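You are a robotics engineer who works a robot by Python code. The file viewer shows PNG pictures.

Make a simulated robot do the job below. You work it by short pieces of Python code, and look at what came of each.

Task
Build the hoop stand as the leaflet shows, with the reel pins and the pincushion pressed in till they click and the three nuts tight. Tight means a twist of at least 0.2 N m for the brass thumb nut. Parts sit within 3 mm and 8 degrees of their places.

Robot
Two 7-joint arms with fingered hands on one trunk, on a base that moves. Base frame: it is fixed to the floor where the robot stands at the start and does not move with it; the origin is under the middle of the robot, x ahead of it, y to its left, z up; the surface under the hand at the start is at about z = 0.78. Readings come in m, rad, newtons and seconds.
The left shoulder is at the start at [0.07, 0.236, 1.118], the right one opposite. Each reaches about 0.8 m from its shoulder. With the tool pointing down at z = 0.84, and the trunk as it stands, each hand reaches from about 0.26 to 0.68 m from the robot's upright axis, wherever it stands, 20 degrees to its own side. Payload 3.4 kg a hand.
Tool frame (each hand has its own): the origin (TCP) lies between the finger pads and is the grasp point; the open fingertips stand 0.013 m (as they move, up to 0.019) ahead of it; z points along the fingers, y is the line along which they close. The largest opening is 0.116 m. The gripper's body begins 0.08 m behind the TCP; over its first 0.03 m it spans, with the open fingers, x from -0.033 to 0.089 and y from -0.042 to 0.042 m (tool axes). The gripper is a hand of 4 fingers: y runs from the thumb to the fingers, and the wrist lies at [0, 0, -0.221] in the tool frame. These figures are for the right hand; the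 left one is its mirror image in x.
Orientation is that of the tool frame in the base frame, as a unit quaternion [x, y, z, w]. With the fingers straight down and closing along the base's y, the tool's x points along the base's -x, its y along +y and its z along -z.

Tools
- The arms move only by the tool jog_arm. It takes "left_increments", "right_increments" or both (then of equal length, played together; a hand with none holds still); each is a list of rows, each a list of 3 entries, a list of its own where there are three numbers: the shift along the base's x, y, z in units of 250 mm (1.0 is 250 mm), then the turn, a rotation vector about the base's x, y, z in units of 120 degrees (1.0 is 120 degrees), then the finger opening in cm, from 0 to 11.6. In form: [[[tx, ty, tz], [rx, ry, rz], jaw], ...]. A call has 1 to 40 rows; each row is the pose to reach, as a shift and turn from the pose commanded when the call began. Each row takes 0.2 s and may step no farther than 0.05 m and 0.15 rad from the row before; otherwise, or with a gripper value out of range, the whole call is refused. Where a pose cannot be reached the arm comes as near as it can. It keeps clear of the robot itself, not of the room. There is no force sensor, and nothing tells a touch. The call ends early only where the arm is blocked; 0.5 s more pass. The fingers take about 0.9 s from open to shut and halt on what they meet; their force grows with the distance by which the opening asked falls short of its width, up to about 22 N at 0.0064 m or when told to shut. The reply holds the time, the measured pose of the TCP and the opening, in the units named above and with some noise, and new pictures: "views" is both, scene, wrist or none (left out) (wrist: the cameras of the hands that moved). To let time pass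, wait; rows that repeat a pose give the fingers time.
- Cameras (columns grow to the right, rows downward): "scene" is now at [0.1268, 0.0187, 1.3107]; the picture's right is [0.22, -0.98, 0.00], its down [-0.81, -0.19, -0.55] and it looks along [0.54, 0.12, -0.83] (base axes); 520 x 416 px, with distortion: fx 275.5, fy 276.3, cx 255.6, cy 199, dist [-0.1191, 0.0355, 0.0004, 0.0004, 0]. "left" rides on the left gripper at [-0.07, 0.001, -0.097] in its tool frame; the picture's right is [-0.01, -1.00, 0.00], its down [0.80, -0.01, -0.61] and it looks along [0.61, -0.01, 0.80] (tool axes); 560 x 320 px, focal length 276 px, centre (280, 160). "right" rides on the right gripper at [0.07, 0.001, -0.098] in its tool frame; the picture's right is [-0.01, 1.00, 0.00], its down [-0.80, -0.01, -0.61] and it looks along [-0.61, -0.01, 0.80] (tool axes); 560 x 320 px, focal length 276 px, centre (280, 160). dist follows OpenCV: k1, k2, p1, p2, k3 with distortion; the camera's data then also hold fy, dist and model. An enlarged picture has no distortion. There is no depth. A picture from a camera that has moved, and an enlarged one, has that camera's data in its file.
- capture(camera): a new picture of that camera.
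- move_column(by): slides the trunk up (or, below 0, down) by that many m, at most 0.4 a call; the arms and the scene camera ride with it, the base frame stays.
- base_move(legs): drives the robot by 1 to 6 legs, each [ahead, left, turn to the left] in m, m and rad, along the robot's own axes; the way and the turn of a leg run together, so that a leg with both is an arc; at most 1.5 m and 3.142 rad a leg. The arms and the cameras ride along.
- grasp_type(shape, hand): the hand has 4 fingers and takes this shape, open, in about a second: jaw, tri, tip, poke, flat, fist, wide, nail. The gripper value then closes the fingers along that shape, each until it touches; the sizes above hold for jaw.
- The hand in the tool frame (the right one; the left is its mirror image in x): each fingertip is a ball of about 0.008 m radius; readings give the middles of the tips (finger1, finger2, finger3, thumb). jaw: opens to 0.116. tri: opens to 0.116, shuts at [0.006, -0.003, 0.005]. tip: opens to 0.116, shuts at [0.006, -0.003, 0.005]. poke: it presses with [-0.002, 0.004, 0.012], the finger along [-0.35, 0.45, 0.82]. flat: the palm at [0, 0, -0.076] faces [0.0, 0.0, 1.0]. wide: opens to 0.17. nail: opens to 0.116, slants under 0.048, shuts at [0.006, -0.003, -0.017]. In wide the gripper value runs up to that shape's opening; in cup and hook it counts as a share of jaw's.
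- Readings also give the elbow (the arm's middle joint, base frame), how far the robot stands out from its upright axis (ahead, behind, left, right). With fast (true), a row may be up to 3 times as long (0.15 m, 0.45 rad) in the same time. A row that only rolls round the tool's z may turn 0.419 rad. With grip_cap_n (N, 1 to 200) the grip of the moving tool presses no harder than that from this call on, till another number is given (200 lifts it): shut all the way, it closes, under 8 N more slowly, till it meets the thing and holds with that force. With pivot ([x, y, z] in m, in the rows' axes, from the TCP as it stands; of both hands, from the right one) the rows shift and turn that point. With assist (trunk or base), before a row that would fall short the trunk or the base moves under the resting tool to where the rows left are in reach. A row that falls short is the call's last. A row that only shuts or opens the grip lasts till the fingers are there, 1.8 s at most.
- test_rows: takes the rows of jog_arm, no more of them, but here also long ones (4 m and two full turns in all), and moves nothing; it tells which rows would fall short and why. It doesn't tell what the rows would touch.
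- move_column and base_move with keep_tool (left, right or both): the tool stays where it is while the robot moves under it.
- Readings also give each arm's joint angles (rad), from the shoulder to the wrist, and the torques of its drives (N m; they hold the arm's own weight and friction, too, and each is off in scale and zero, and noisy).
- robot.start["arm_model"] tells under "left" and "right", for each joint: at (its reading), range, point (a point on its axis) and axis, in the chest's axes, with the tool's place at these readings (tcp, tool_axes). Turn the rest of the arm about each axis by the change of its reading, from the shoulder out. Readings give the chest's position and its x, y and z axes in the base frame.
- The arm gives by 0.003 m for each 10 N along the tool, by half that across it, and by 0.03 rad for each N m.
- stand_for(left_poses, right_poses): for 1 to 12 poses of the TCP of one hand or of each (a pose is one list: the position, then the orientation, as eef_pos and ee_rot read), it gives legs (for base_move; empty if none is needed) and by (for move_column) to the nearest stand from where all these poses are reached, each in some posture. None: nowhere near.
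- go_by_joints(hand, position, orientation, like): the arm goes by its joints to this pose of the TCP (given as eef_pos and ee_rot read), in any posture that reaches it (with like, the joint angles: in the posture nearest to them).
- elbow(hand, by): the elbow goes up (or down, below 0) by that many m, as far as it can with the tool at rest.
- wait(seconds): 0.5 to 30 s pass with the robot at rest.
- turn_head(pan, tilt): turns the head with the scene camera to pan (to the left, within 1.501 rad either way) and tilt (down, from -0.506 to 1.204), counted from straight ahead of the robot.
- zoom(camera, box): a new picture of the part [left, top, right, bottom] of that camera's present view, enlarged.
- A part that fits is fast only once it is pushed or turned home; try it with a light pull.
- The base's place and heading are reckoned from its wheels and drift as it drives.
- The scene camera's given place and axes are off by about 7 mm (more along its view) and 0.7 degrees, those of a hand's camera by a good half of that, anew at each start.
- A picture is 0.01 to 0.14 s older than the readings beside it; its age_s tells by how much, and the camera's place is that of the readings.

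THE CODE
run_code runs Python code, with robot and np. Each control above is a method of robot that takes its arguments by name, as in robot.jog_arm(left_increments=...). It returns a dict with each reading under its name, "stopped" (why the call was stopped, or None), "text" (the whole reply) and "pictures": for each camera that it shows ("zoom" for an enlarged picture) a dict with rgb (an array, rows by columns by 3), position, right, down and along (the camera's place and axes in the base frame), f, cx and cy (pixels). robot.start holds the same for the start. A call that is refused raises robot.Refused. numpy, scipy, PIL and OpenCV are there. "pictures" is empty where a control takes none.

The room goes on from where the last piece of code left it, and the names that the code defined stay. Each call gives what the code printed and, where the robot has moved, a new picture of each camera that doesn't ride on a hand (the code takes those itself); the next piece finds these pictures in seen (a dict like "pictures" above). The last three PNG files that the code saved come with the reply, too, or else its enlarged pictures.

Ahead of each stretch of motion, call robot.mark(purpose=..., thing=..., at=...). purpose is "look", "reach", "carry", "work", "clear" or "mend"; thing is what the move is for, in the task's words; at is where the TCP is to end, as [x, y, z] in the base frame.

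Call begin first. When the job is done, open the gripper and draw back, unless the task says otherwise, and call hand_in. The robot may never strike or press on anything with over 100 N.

Request:
begin()

```text
The code runs in /workdir/runs/start0.
time_s: 0.0
left_eef_pos: [0.4138, 0.3908, 1.0357]
left_ee_rot: [0.0, 1.0, 0.001, -0.001]
left_gripper_width: 0.1159
left_shape: jaw
left_fingertips: [[-0.0194, 0.0658, 0.0054], [0.0192, 0.0663, 0.0046], [0.0197, -0.0657, 0.0046], [-0.0192, -0.0656, 0.0055]]
left_joint angles: [1.494, 1.339, -1.045, 1.824, 1.672, -2.011, 2.073]
left_joint torques: [7.77, 0.85, 5.37, -0.17, 0.0, 0.04, -0.01]
left_elbow: [0.1543, 0.4976, 1.1258]
right_eef_pos: [0.4106, 0.0135, 1.0802]
right_ee_rot: [0.0, 1.0, -0.001, 0.0]
right_gripper_width: 0.1159
right_shape: jaw
right_fingertips: [[0.0192, 0.0659, 0.0049], [-0.0183, 0.0664, 0.0052], [-0.0193, -0.0662, 0.0053], [0.0189, -0.0656, 0.0051]]
right_joint angles: [1.716, 0.162, -1.155, 1.524, 1.705, -2.011, -0.148]
right_joint torques: [10.81, -0.32, 6.96, -0.55, 0.1, -0.16, -0.05]
right_elbow: [0.3409, -0.2517, 1.169]
trunk travel left (down, up): [-0.625, 0.315]
robot x, y, heading: [0.0016, -0.0019, 0.003]
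stands out: [0.509, 0.263, 0.564, 0.32]
chest position: [0.0029, 0.0027, 1.1182]
chest axes: [[1.0, 0.0, -0.0026], [0.0, 1.0, -0.0015], [0.0026, 0.0015, 1.0]]
head pan, tilt: [0.223, 0.983]
at 0 s; pictures: scene
```

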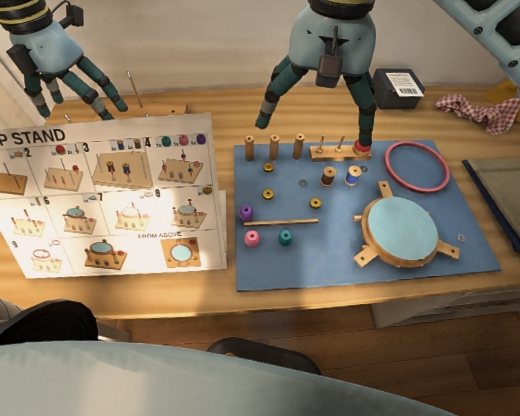

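```python
print(robot.start.keys())
from PIL import Image
def save(p,name,scale=1):
    im=Image.fromarray(p['rgb'])
    if scale!=1: im=im.resize((int(im.width*scale),int(im.height*scale)),Image.LANCZOS)
    im.save(name)
z=robot.zoom(camera='scene',box=[0,105,235,290])
print(z.keys(), z['pictures']['zoom']['rgb'].shape, z['text'])
save(z['pictures']['zoom'],'a.png')
z=robot.zoom(camera='scene',box=[225,120,505,300])
save(z['pictures']['zoom'],'b.png')
```

```text
dict_keys(['stopped', 'text', 'time_s', 'left_eef_pos', 'left_ee_rot', 'left_gripper_width', 'left_shape', 'left_fingertips', 'left_joint angles', 'left_joint torques', 'left_elbow', 'right_eef_pos', 'right_ee_rot', 'right_gripper_width', 'right_shape', 'right_fingertips', 'right_joint angles', 'right_joint torques', 'right_elbow', 'trunk travel left (down, up)', 'robot x, y, heading', 'stands out', 'chest position', 'chest axes', 'head pan, tilt', 'pictures', 'arm_model'])
dict_keys(['stopped', 'text', '1.99 times; it has an f, cx and cy of its own', 'pictures']) (417, 520, 3) 1.99 times; it has an f, cx and cy of its own
at 0 s; pictures: a.png, b.png
```

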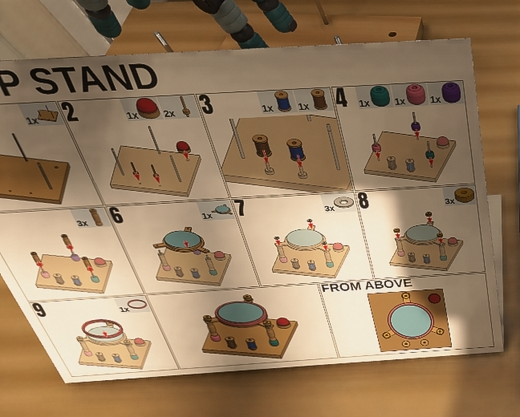

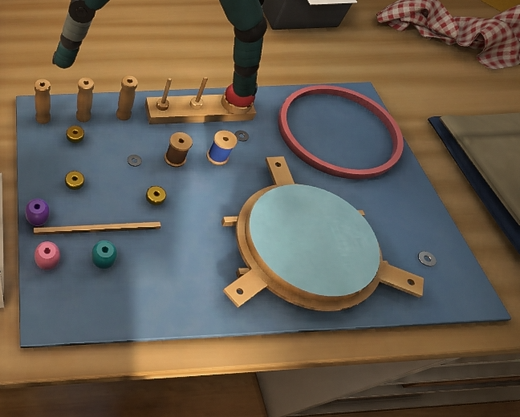

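```python
def zm(box,name,cam='scene',scale=2):
    z=robot.zoom(camera=cam,box=box)
    p=z['pictures']['zoom']; save(p,name,scale); return p
zm([0,130,100,210],'a.png');zm([80,130,170,202],'b.png');zm([135,125,225,197],'c.png')
print(robot.start['arm_model'])
```

```text
{'left': {'at': [1.49453, 1.33919, -1.04493, 1.82439, 1.67185, -2.01079, 2.07363], 'range': [[-1.15192, 2.96706], [-0.40143, 2.56563], [-2.56563, 2.56563], [0.03491, 2.51327], [-2.86234, 2.86234], [-2.00713, 2.00713], [-3.00197, 3.00197]], 'point': [[0.0671, 0.1675, 0.0005], [0.0671, 0.2344, 0.0006], [0.0859, 0.3143, -0.0007], [0.1548, 0.4949, 0.009], [0.2443, 0.4781, 0.0533], [0.4076, 0.3879, 0.1417], [0.4078, 0.388, 0.0867]], 'axis': [[0.0, -1.0, -0.0015], [0.0736, -0.0015, 0.9973], [-0.2289, -0.9733, 0.0154], [0.4237, -0.1139, -0.8986], [-0.791, 0.4369, -0.4283], [-0.4819, -0.8762, -0.0039], [-0.0042, -0.0022, 1.0]], 'slides': [False, False, False, False, False, False, False], 'tcp': [0.4085, 0.3884, -0.0797], 'tool_axes': [[-1.0, 0.0, -0.0042], [0.0, 1.0, 0.0022], [0.0042, 0.0022, -1.0]]}, 'right': {'at': [1.71583, 0.16249, -1.15576, 1.52402, 1.70501, -2.01097, -0.14923], 'range': [[-1.15192, 2.96706], [-0.40143, 2.56563], [-2.56563, 2.56563], [0.03491, 2.51327], [-2.86234, 2.86234], [-2.00713, 2.00713], [-3.00197, 3.00197]], 'point': [[0.0671, -0.1709, 0.0], [0.0671, -0.2378, -0.0001], [0.1472, -0.251, 0.0118], [0.3366, -0.2562, 0.0516], [0.3773, -0.1752, 0.0968], [0.4047, 0.0093, 0.1852], [0.4049, 0.0094, 0.1302]], 'axis': [[0.0, -1.0, -0.0015], [0.147, 0.0015, -0.9891], [0.9761, -0.1619, 0.1448], [-0.199, -0.3993, 0.895], [0.1327, 0.8939, 0.4283], [0.9889, -0.1487, 0.004], [0.0044, 0.0018, -1.0]], 'slides': [False, False, False, False, False, False, False], 'tcp': [0.4056, 0.0097, -0.0362], 'tool_axes':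 [[-1.0, 0.0001, -0.0044], [0.0, 1.0, 0.0018], [0.0044, 0.0018, -1.0]]}}
at 0 s; pictures: a.png, b.png, c.png
```

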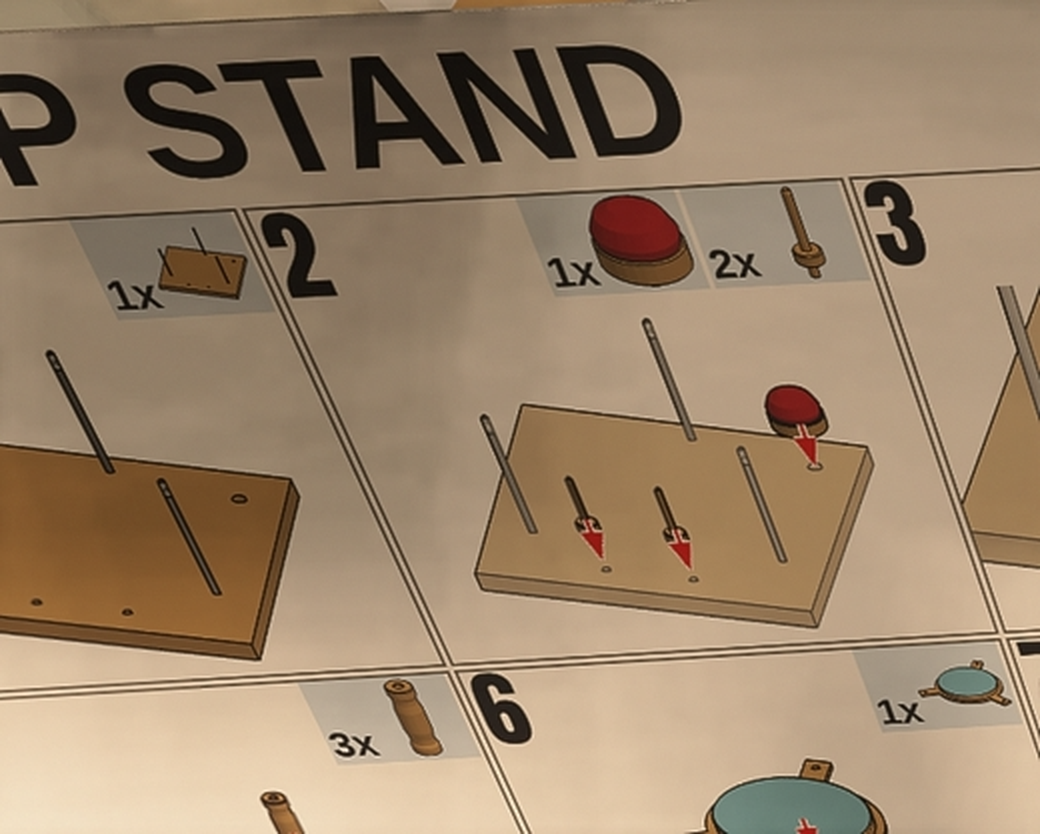

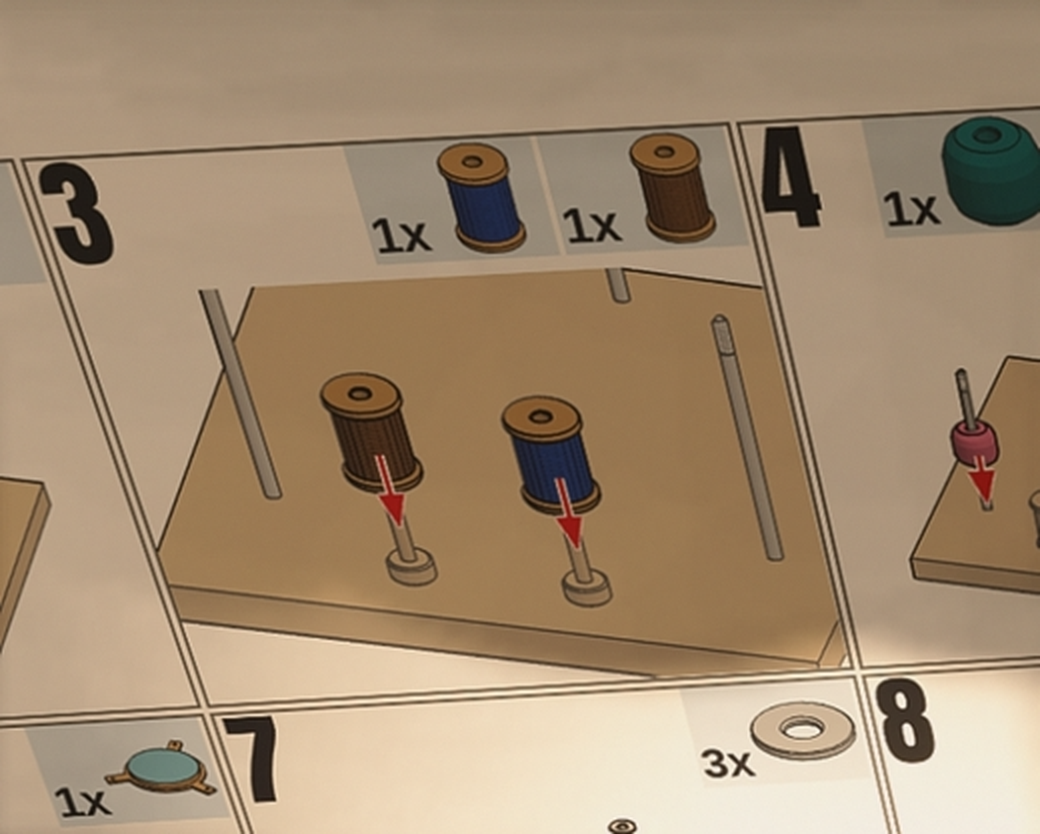

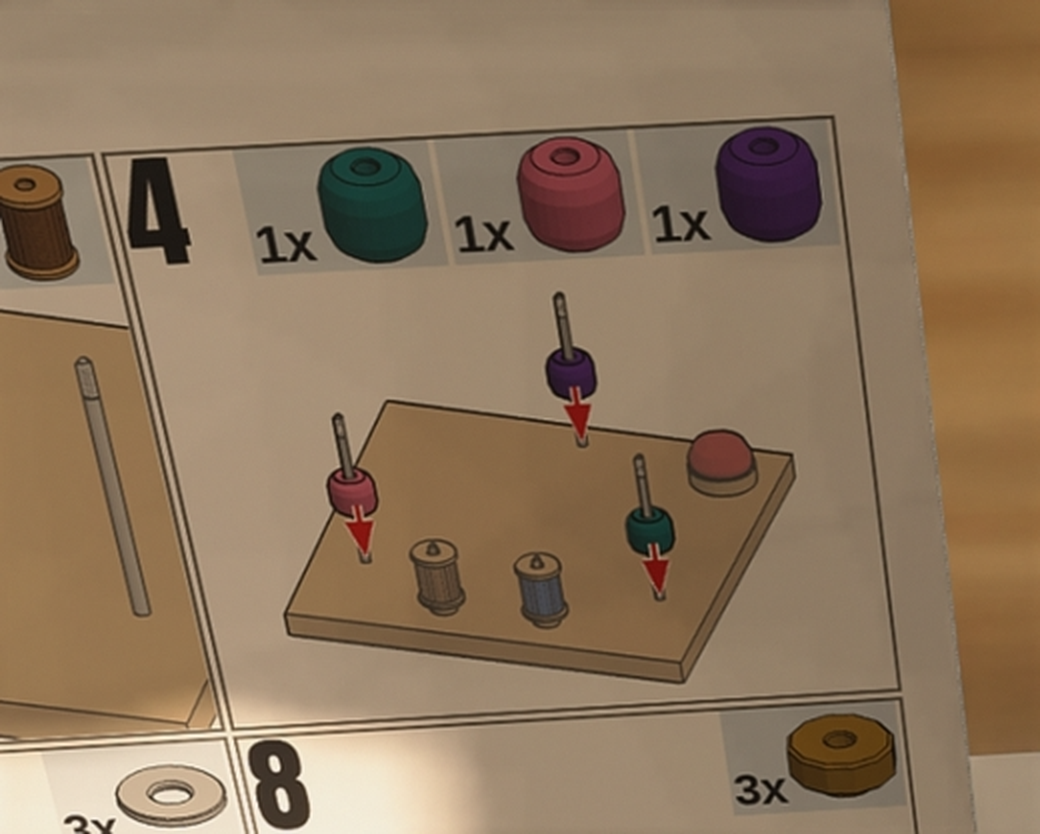

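```python
zm([0,185,105,269],'a.png');zm([105,180,215,268],'b.png');zm([10,215,135,290],'c.png')
```

```text
at 0 s; pictures: a.png, b.png, c.png
```

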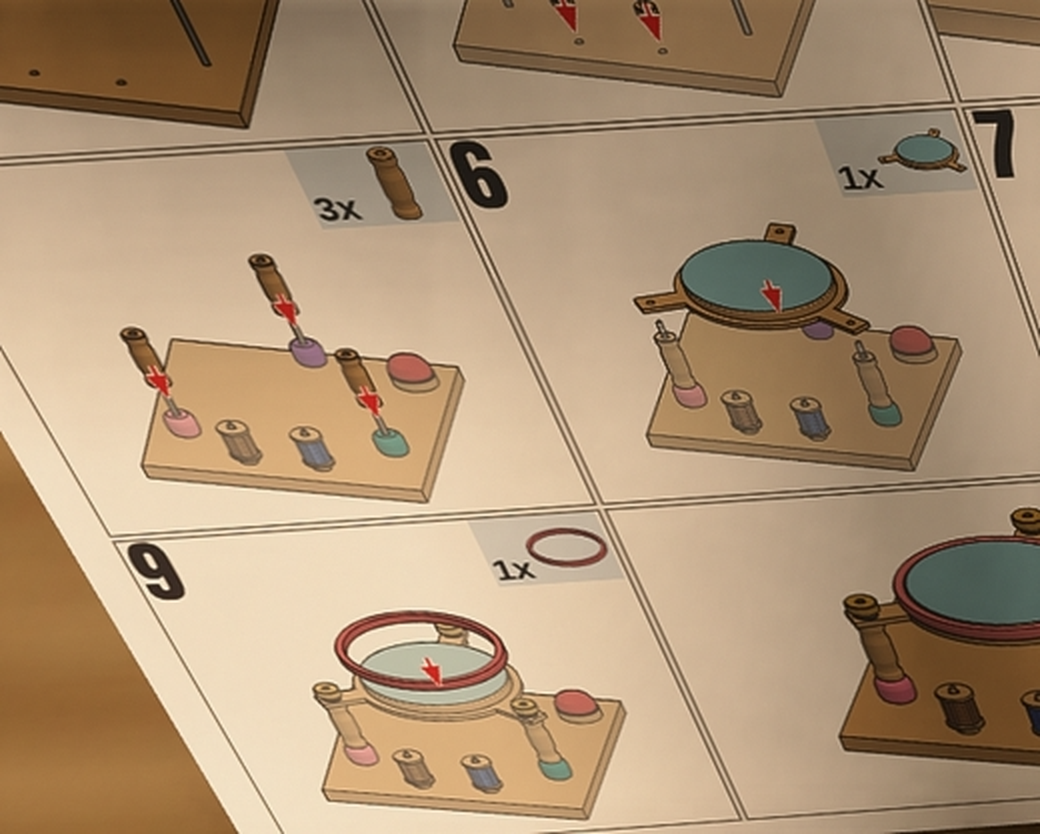

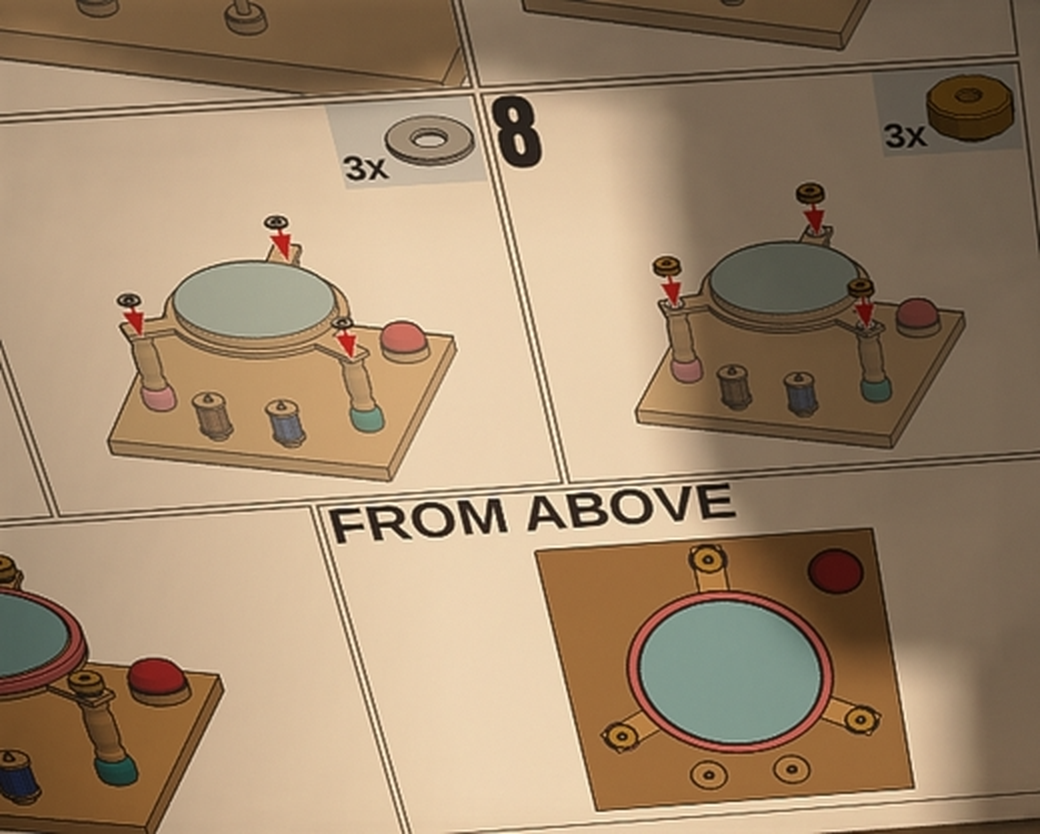

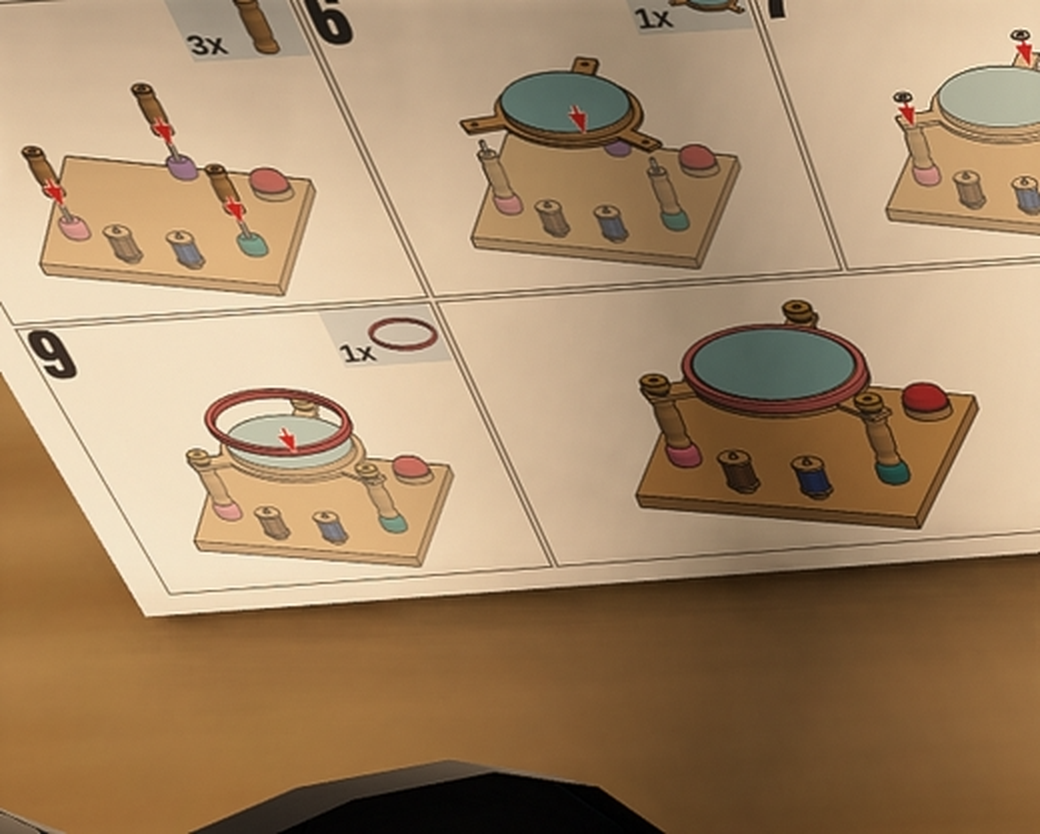

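```python
zm([140,222,215,282],'a.png')
for h,n in (('left','b.png'),('right','c.png')):
    r=robot.capture(camera=h); p=r['pictures'][h]; save(p,n,2); print({k:v for k,v in p.items() if k!='rgb'})
```

```text
{'position': array([0.483 , 0.3929, 1.1322]), 'right': array([ 9.9e-03, -1.0e+00, -1.0e-04]), 'down': array([-0.7935, -0.008 ,  0.6086]), 'along': array([-0.6086, -0.0059, -0.7935]), 'f': 275.8, 'cx': 280.0, 'cy': 160.0, 'age_s': 0.029}
{'position': array([0.3416, 0.0148, 1.1776]), 'right': array([ 1.11e-02,  1.00e+00, -4.00e-04]), 'down': array([ 0.7948, -0.0085,  0.6069]), 'along': array([ 0.6069, -0.0071, -0.7948]), 'f': 275.8, 'cx': 280.0, 'cy': 160.0, 'age_s': 0.03}
at 0 s; pictures: a.png, b.png, c.png
```

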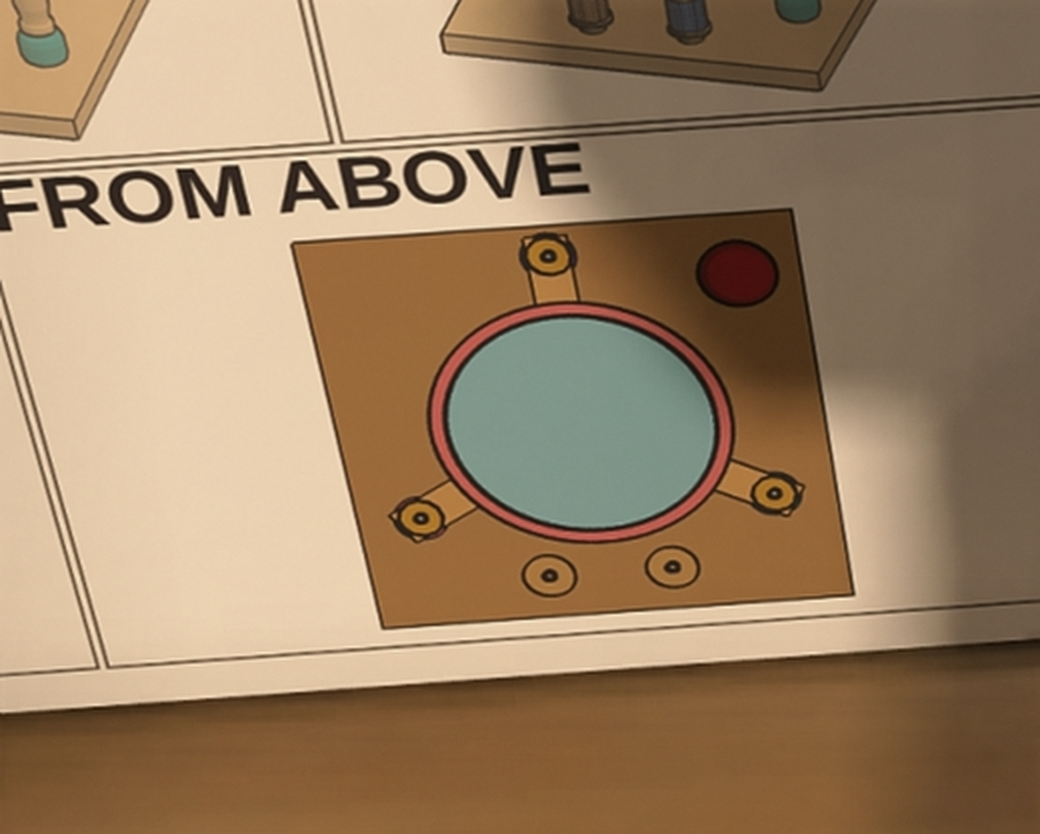

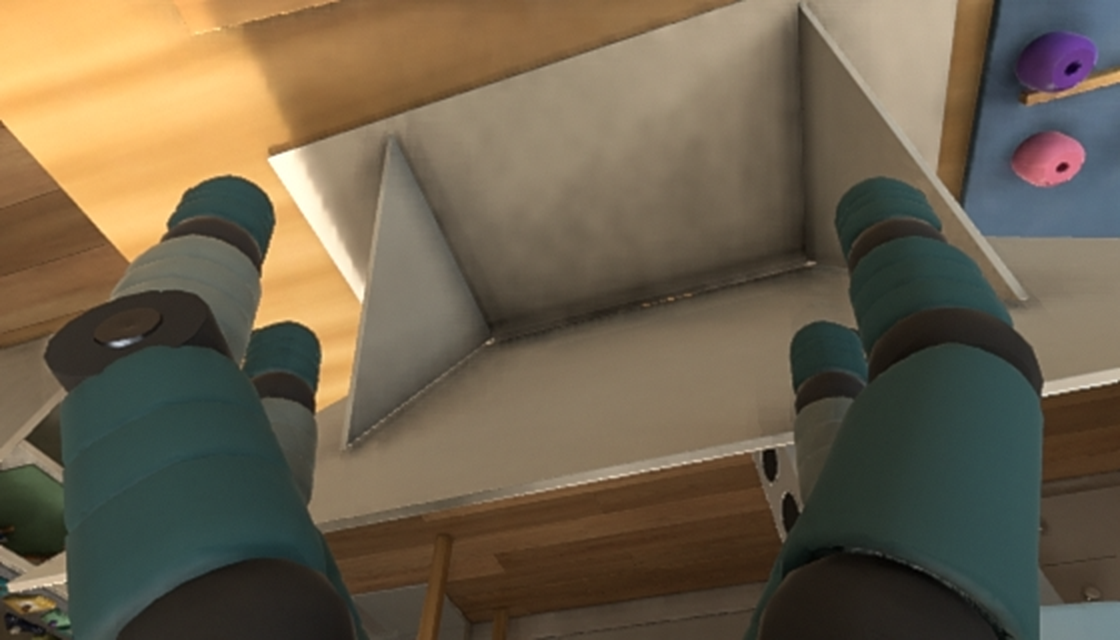

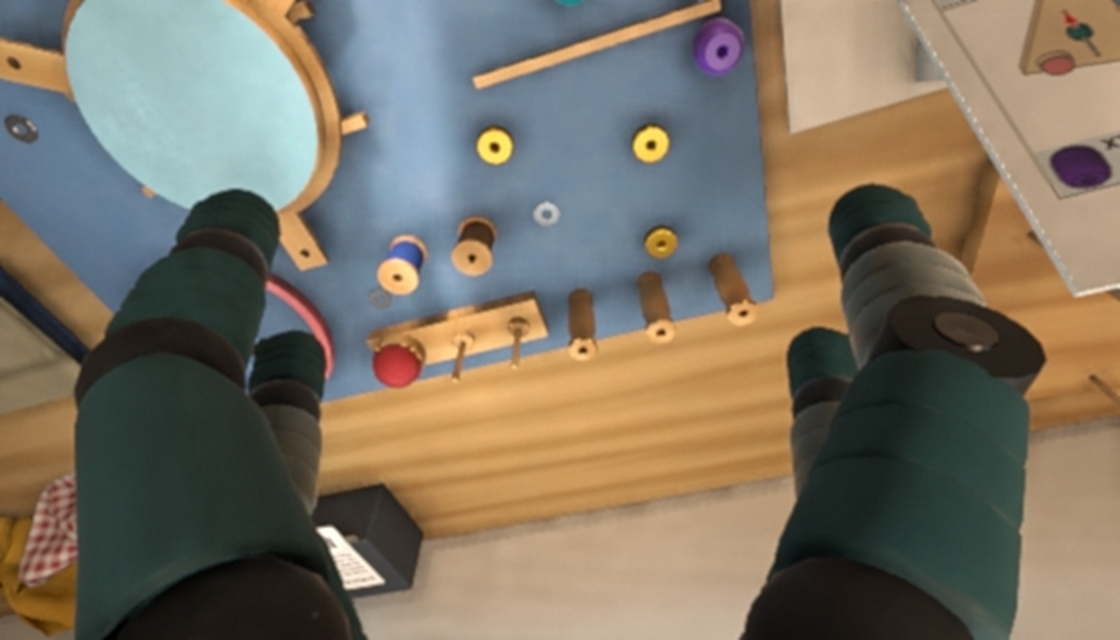

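```python
import cv2, json
from scipy.spatial.transform import Rotation as Rot
np.set_printoptions(precision=4,suppress=True,linewidth=160)
def ray(p,u,v):
    if 'dist' in p and p['dist'] is not None:
        K=np.array([[p['f'],0,p['cx']],[0,p.get('fy',p['f']),p['cy']],[0,0,1.]])
        q=cv2.undistortPointsIter(np.array([[[u,v]]],float),K,np.array(p['dist'],float),None,None,(3,50,1e-9))[0,0]
    else: q=[(u-p['cx'])/p['f'],(v-p['cy'])/p.get('fy',p['f'])]
    d=np.array(p['along'])+q[0]*np.array(p['right'])+q[1]*np.array(p['down'])
    return np.array(p['position']),d/np.linalg.norm(d)
def onz(p,u,v,z):
    o,d=ray(p,u,v); return o+d*(z-o[2])/d[2]
def proj(p,X):
    X=np.asarray(X,float)-np.array(p['position'])
    c=np.stack([X@np.array(p['right']),X@np.array(p['down']),X@np.array(p['along'])],-1)
    x=c[...,0]/c[...,2];y=c[...,1]/c[...,2]
    if 'dist' in p and p['dist'] is not None:
        k1,k2,p1,p2,k3=p['dist'];r2=x*x+y*y;s=1+k1*r2+k2*r2*r2+k3*r2**3
        x,y=x*s+2*p1*x*y+p2*(r2+2*x*x),y*s+p1*(r2+2*y*y)+2*p2*x*y
    return np.stack([x*p['f']+p['cx'],y*p.get('fy',p['f'])+p['cy']],-1)
def tri(rays):
    A=np.zeros((3,3));b=np.zeros(3)
    for o,d in rays:
        M=np.eye(3)-np.outer(d,d);A+=M;b+=M@o
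    X=np.linalg.solve(A,b)
    return X,[float(np.linalg.norm(np.cross(X-o,d))) for o,d in rays]
S0=robot.capture(camera='scene')['pictures']['scene']
print({k:v for k,v in S0.items() if k!='rgb'})
R0=robot.capture(camera='right')['pictures']['right']
L0=robot.capture(camera='left')['pictures']['left']
for n,uv in dict(mat_nl=(236,291),mat_nr=(500,269),mat_fl=(234,144),mat_fr=(434,139),leaf_bl=(28,277),leaf_br=(227,268),tabedge=(250,313),tabedge2=(500,287),tabfar=(240,90),basecorner=(188,110)).items():
    print(n,onz(S0,*uv,0.78))
print(tri([ray(S0,247,210),ray(R0,361,26)]),tri([ray(S0,315,202),ray(R0,247,73.5)]))
z=zm([90,55,215,135],'a.png')
z2=zm([460,60,560,230],'b.png',cam='right',scale=1.5)
```

```text
{'position': array([0.1268, 0.0187, 1.3107]), 'right': array([ 0.2219, -0.9751,  0.0009]), 'down': array([-0.8123, -0.1854, -0.5529]), 'along': array([ 0.5393,  0.122 , -0.8332]), 'f': 275.5, 'cx': 255.6, 'cy': 199.0, 'fy': 276.3, 'dist': array([-0.1191,  0.0355,  0.0004,  0.0004,  0.    ]), 'model': 'radial', 'age_s': 0.046}
mat_nl [0.2565 0.0862 0.78  ]
mat_nr [ 0.4123 -0.4513  0.78  ]
mat_fl [0.6295 0.192  0.78  ]
mat_fr [ 0.7862 -0.3582  0.78  ]
leaf_bl [0.1752 0.516  0.78  ]
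leaf_br [0.2968 0.1155 0.78  ]
tabedge [0.2228 0.0507 0.78  ]
tabedge2 [ 0.3712 -0.4411  0.78  ]
tabfar [0.8681 0.2384 0.78  ]
basecorner [0.7381 0.3665 0.78  ]
(array([0.4131, 0.1052, 0.8237]), [0.003991633322691816, 0.003991633322691802]) (array([ 0.4781, -0.0348,  0.8008]), [0.002071935949136088, 0.0020719359491360944])
at 0 s; pictures: a.png, b.png
```

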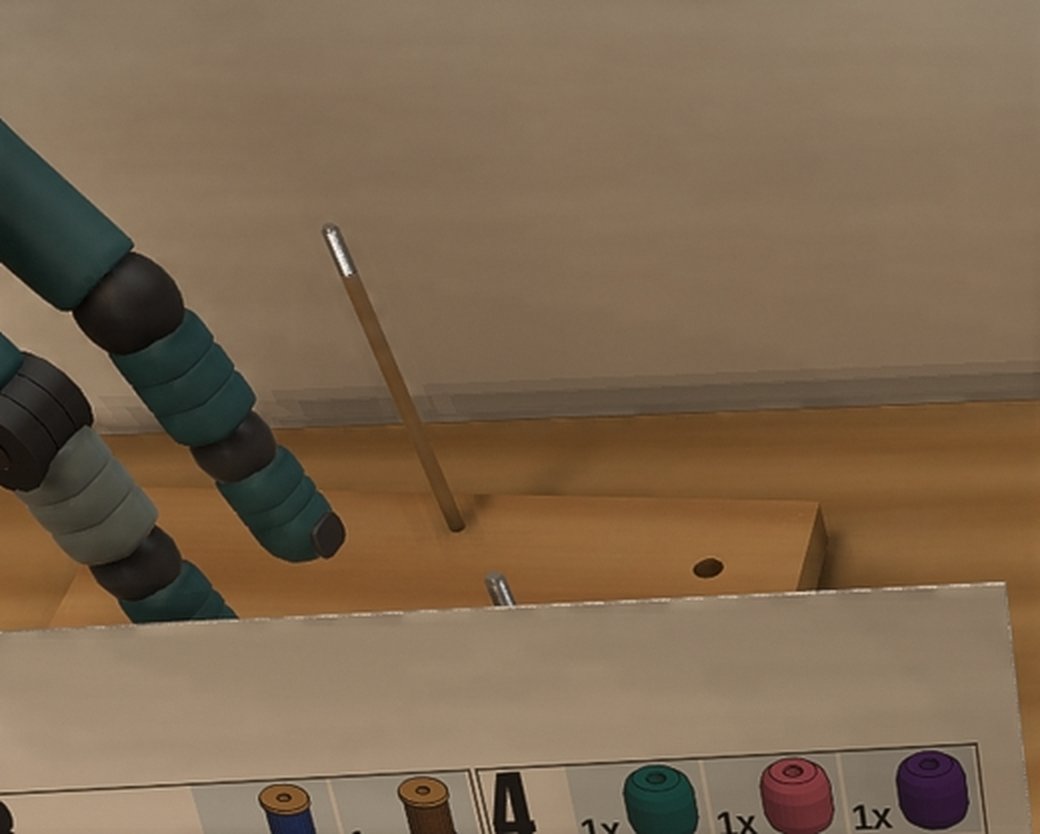

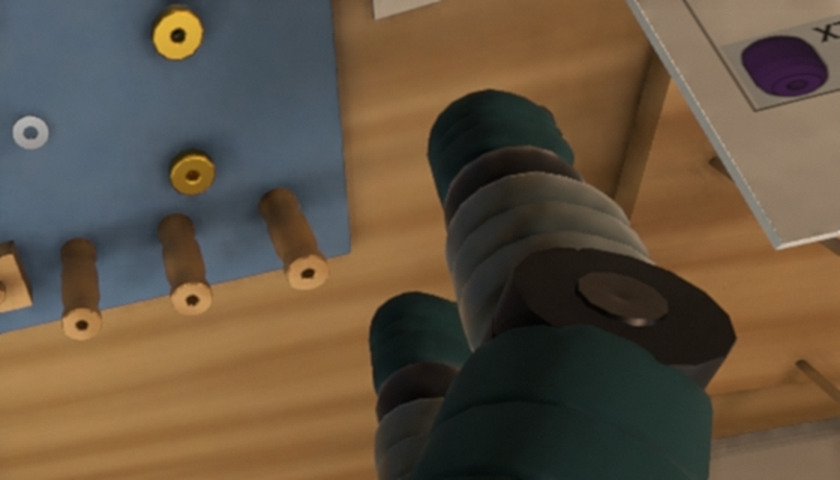

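```python
print('leaf top right',tri([ray(S0,210.5,114.5),ray(R0,538.5,147)]))
robot.mark(purpose='look',thing='leaflet and base plate',at=list(robot.start['left_eef_pos']))
r=robot.turn_head(pan=0.72,tilt=0.80)
print(r['text'])
S1=r['pictures']['scene']; save(S1,'a.png',2)
```

```text
leaf top right (array([0.4286, 0.1557, 1.0497]), [0.0029236471961492936, 0.002923647196149197])
time_s: 1.3
left_eef_pos: [0.4142, 0.3907, 1.0358]
left_ee_rot: [0.0, 1.0, 0.0, -0.001]
left_gripper_width: 0.1159
left_shape: jaw
left_fingertips: [[-0.0194, 0.0658, 0.0054], [0.0192, 0.0663, 0.0046], [0.0197, -0.0657, 0.0046], [-0.0192, -0.0656, 0.0055]]
left_joint angles: [1.494, 1.337, -1.045, 1.822, 1.672, -2.012, 2.073]
left_joint torques: [7.79, 0.79, 5.42, -0.16, -0.01, 0.04, -0.02]
left_elbow: [0.1558, 0.496, 1.1247]
right_eef_pos: [0.4106, 0.013, 1.0803]
right_ee_rot: [0.0, 1.0, -0.001, -0.001]
right_gripper_width: 0.1159
right_shape: jaw
right_fingertips: [[0.0192, 0.0659, 0.0049], [-0.0183, 0.0664, 0.0052], [-0.0193, -0.0662, 0.0053], [0.0189, -0.0656, 0.0051]]
right_joint angles: [1.716, 0.162, -1.155, 1.524, 1.705, -2.012, -0.15]
right_joint torques: [10.65, -0.16, 6.98, -0.56, 0.1, -0.16, -0.05]
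right_elbow: [0.3433, -0.2515, 1.1684]
trunk travel left (down, up): [-0.625, 0.315]
robot x, y, heading: [0.0016, -0.0019, 0.003]
stands out: [0.51, 0.263, 0.564, 0.32]
chest position: [0.0029, 0.0027, 1.1182]
chest axes: [[1.0, 0.0, -0.0026], [0.0, 1.0, -0.0015], [0.0026, 0.0015, 1.0]]
head pan, tilt: [0.719, 0.799]
at 1 s; pictures: scene, a.png
```

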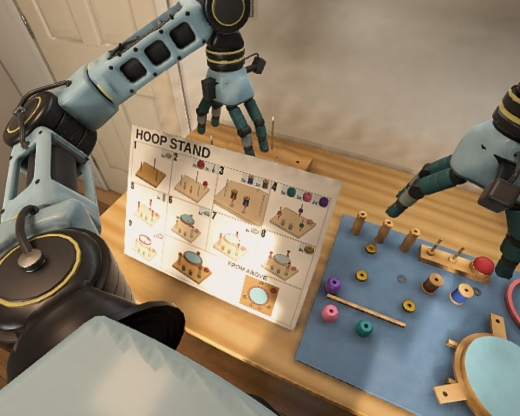

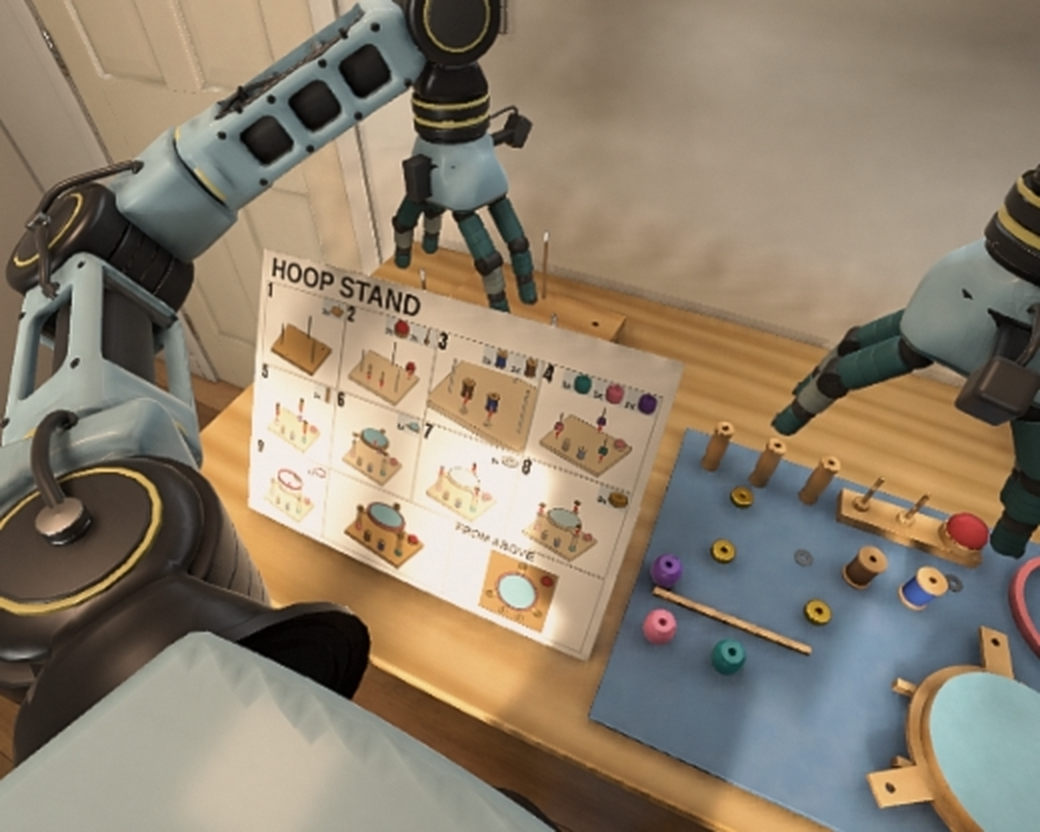

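```python
print({k:v for k,v in S1.items() if k!='rgb'})
Z1=zm([195,100,325,190],'a.png')
Z2=zm([410,70,560,215],'b.png',cam='right',scale=2)
Z3=zm([170,110,390,200],'c.png',cam='right',scale=2)
for Z in (Z1,Z2,Z3): print({k:v for k,v in Z.items() if k!='rgb'},Z['rgb'].shape)
```

```text
{'position': array([0.1184, 0.0589, 1.3255]), 'right': array([ 0.6581, -0.7529, -0.0006]), 'down': array([-0.5416, -0.4728, -0.6951]), 'along': array([ 0.5231,  0.4578, -0.7189]), 'f': 275.5, 'cx': 255.6, 'cy': 199.0, 'fy': 276.3, 'dist': array([-0.1191,  0.0355,  0.0004,  0.0004,  0.    ]), 'model': 'radial', 'age_s': 0.037}
{'position': array([0.1184, 0.0589, 1.3255]), 'right': array([ 0.6581, -0.7529, -0.0006]), 'down': array([-0.5416, -0.4728, -0.6951]), 'along': array([ 0.5231,  0.4578, -0.7189]), 'f': 1077.6, 'cx': 242.2, 'cy': 423.7, 'age_s': 0.037} (417, 520, 3)
{'position': array([0.3416, 0.0145, 1.1778]), 'right': array([ 0.0112,  1.    , -0.0015]), 'down': array([ 0.7954, -0.008 ,  0.6061]), 'along': array([ 0.6061, -0.008 , -0.7954]), 'f': 608.7, 'cx': -57.9, 'cy': 198.6, 'age_s': 0.055} (320, 560, 3)
{'position': array([0.3416, 0.0145, 1.1778]), 'right': array([ 0.0112,  1.    , -0.0015]), 'down': array([ 0.7954, -0.008 ,  0.6061]), 'along': array([ 0.6061, -0.008 , -0.7954]), 'f': 702.1, 'cx': 280.0, 'cy': 172.7, 'age_s': 0.055} (320, 560, 3)
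at 1 s; pictures: a.png, b.png, c.png
```

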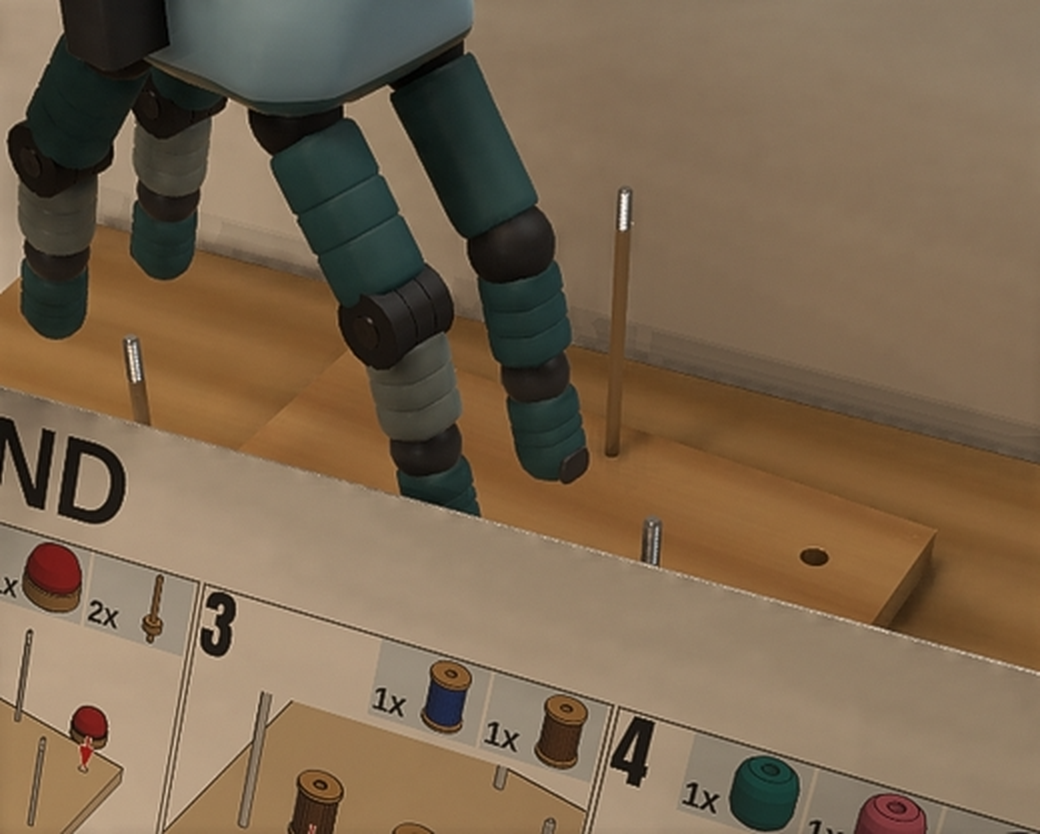

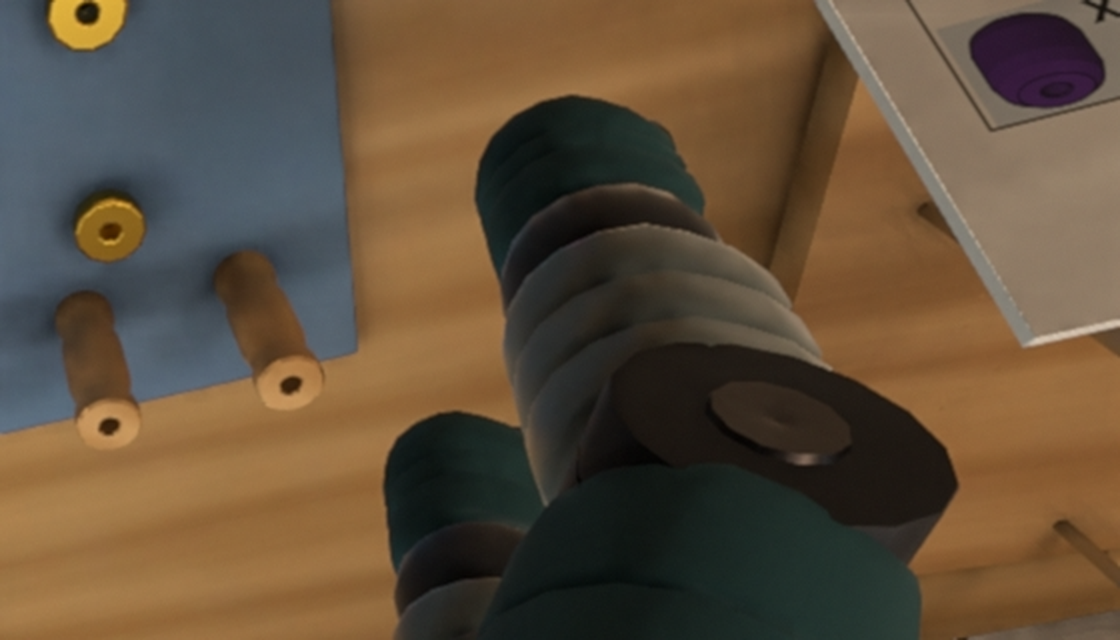

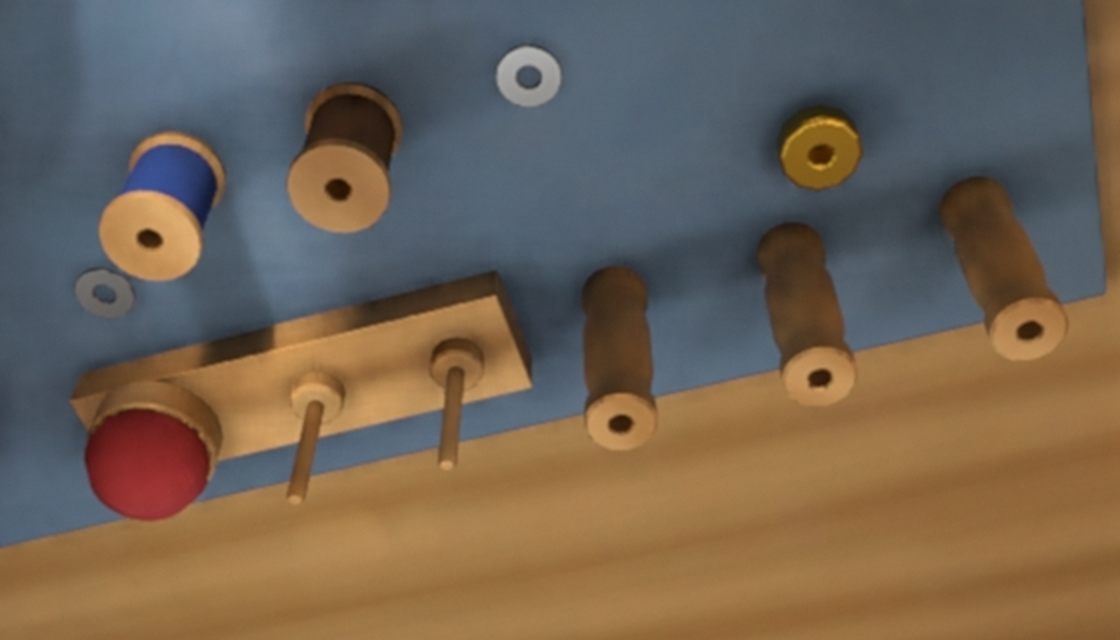

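```python
print('far rod foot',tri([ray(Z1,612/2,456/2),ray(Z2,1060/2,526/2)]))
ff,_=tri([ray(Z1,612/2,456/2),ray(Z2,1060/2,526/2)])
for zt in (0.79,0.80,0.81):
  print(zt,'far foot',onz(Z1,306,228,zt),onz(Z2,530,263,zt),'right foot',onz(Z2,925/2,210/2,zt),'corner FR',onz(Z1,936/2,530/2,zt),'corner NR',onz(Z2,862/2,70/2,zt),'pc hole',onz(Z1,814/2,556/2,zt))
for zt in (0.9,0.91,0.92,0.93,0.94):
  print(zt,'far tip',onz(Z1,625/2,188/2,zt),'right',onz(Z1,653/2,520/2,zt),'left',onz(Z1,131/2,338/2,zt))
print('leaf TR',tri([ray(S1,683/2,362/2),ray(Z2,1028/2,345/2),ray(S0,210.5,114.5)]))
print('leaf TL',onz(S1,265/2,250/2,1.05),'BL',onz(S1,248/2,505/2,.785),'BR',onz(S1,587/2,660/2,.785))
print('table left edge',onz(S1,385/2,262/2,.78),onz(S1,200/2,435/2,.78),'near edge',onz(S1,370/2,662/2,.78),onz(S1,700/2,815/2,.78))
print('mat FL',tri([ray(S1,686/2,429/2),ray(Z2,357/2,351/2)]))
print('easel foot',onz(R0,791/2,133/2,.783),onz(L0,800/2,3/2,.783),onz(L0,270/2,157/2,.783), onz(L0,808/2,262/2,.783))
for q in ([0.69,0.46,0.9],[0.55,0.42,0.83]):
  print(robot.stand_for(left_poses=[q+[0,1,0,0]])['text'])
```

```text
far rod foot (array([0.6908, 0.4914, 0.8123]), [0.00038527894139203173, 0.00038527894139200956])
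0.79 far foot [0.7151 0.5098 0.79  ] [0.7126 0.521  0.79  ] right foot [0.5566 0.3841 0.79  ] corner FR [0.7617 0.3799 0.79  ] corner NR [0.5038 0.3368 0.79  ] pc hole [0.7156 0.4073 0.79  ]
0.8 far foot [0.7039 0.5014 0.8   ] [0.7031 0.5079 0.8   ] right foot [0.5511 0.3746 0.8   ] corner FR [0.7497 0.3739 0.8   ] corner NR [0.4996 0.3284 0.8   ] pc hole [0.7044 0.4008 0.8   ]
0.81 far foot [0.6928 0.493  0.81  ] [0.6935 0.4949 0.81  ] right foot [0.5455 0.3651 0.81  ] corner FR [0.7376 0.3679 0.81  ] corner NR [0.4954 0.3201 0.81  ] pc hole [0.6933 0.3942 0.81  ]
0.9 far tip [0.7334 0.524  0.9   ] right [0.5741 0.3855 0.9   ] left [0.5352 0.5907 0.9   ]
0.91 far tip [0.7189 0.513  0.91  ] right [0.5634 0.3778 0.91  ] left [0.5254 0.5782 0.91  ]
0.92 far tip [0.7045 0.5021 0.92  ] right [0.5527 0.3701 0.92  ] left [0.5156 0.5657 0.92  ]
0.93 far tip [0.69   0.4912 0.93  ] right [0.542  0.3624 0.93  ] left [0.5058 0.5532 0.93  ]
0.94 far tip [0.6756 0.4802 0.94  ] right [0.5312 0.3548 0.94  ] left [0.496  0.5407 0.94  ]
leaf TR (array([0.4325, 0.1598, 1.0472]), [0.003093619551110112, 0.0018760296161141833, 0.004899381899564487])
leaf TL [0.3117 0.5492 1.05  ] BL [0.1754 0.522  0.785 ] BR [0.2983 0.1206 0.785 ]
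table left edge [0.624  0.8099 0.78  ] [0.1889 0.6757 0.78  ] near edge [0.1599 0.2766 0.78  ] [ 0.2568 -0.0277  0.78  ]
mat FL (array([0.6129, 0.1923, 0.7936]), [0.0009402207369746844, 0.0009402207369746503])
easel foot [0.4765 0.1783 0.783 ] [0.4377 0.2596 0.783 ] [0.3469 0.5803 0.783 ] [0.271  0.2078 0.783 ]
legs: [[0.225, 0.0, 0.0]]
by: 0.0
legs: [[0.075, 0.0, 0.0]]
by: 0.0
at 1 s; pictures: scene
```

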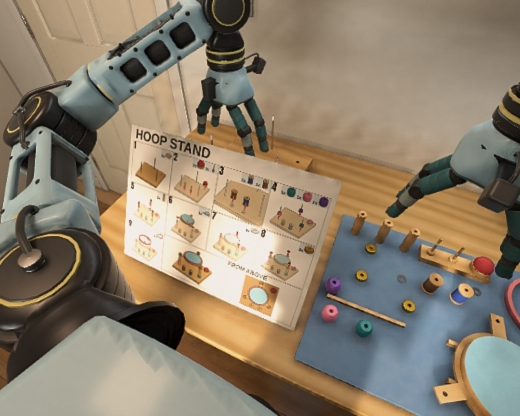

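```python
Z4=zm([320,180,560,320],'a.png',cam='left',scale=2)
Z5=zm([0,180,260,320],'b.png',cam='left',scale=2)
Z6=zm([80,280,330,416],'c.png')
for z in (0.1,0.2,0.3,0.4): print(z,onz(S0,240,339,z),onz(S0,320,365,z),onz(S0,207,350,z))
for uv in ((385,327),(372,308),(500,316)):
  print(uv,onz(S0,*uv,0.0),onz(S0,*uv,0.1))
```

```text
0.1 [0.2371 0.1074 0.1   ] [ 0.2109 -0.2207  0.1   ] [0.1663 0.2251 0.1   ]
0.2 [0.228  0.1001 0.2   ] [ 0.204  -0.2009  0.2   ] [0.1631 0.2081 0.2   ]
0.3 [0.2189 0.0928 0.3   ] [ 0.197  -0.1812  0.3   ] [0.1598 0.191  0.3   ]
0.4 [0.2097 0.0854 0.4   ] [ 0.1901 -0.1614  0.4   ] [0.1565 0.174  0.4   ]
(385, 327) [ 0.4284 -0.5157  0.    ] [ 0.4054 -0.4749  0.1   ]
(372, 308) [ 0.5027 -0.4538  0.    ] [ 0.474  -0.4178  0.1   ]
(500, 316) [ 0.5817 -1.0807  0.    ] [ 0.547  -0.9968  0.1   ]
at 1 s; pictures: a.png, b.png, c.png
```

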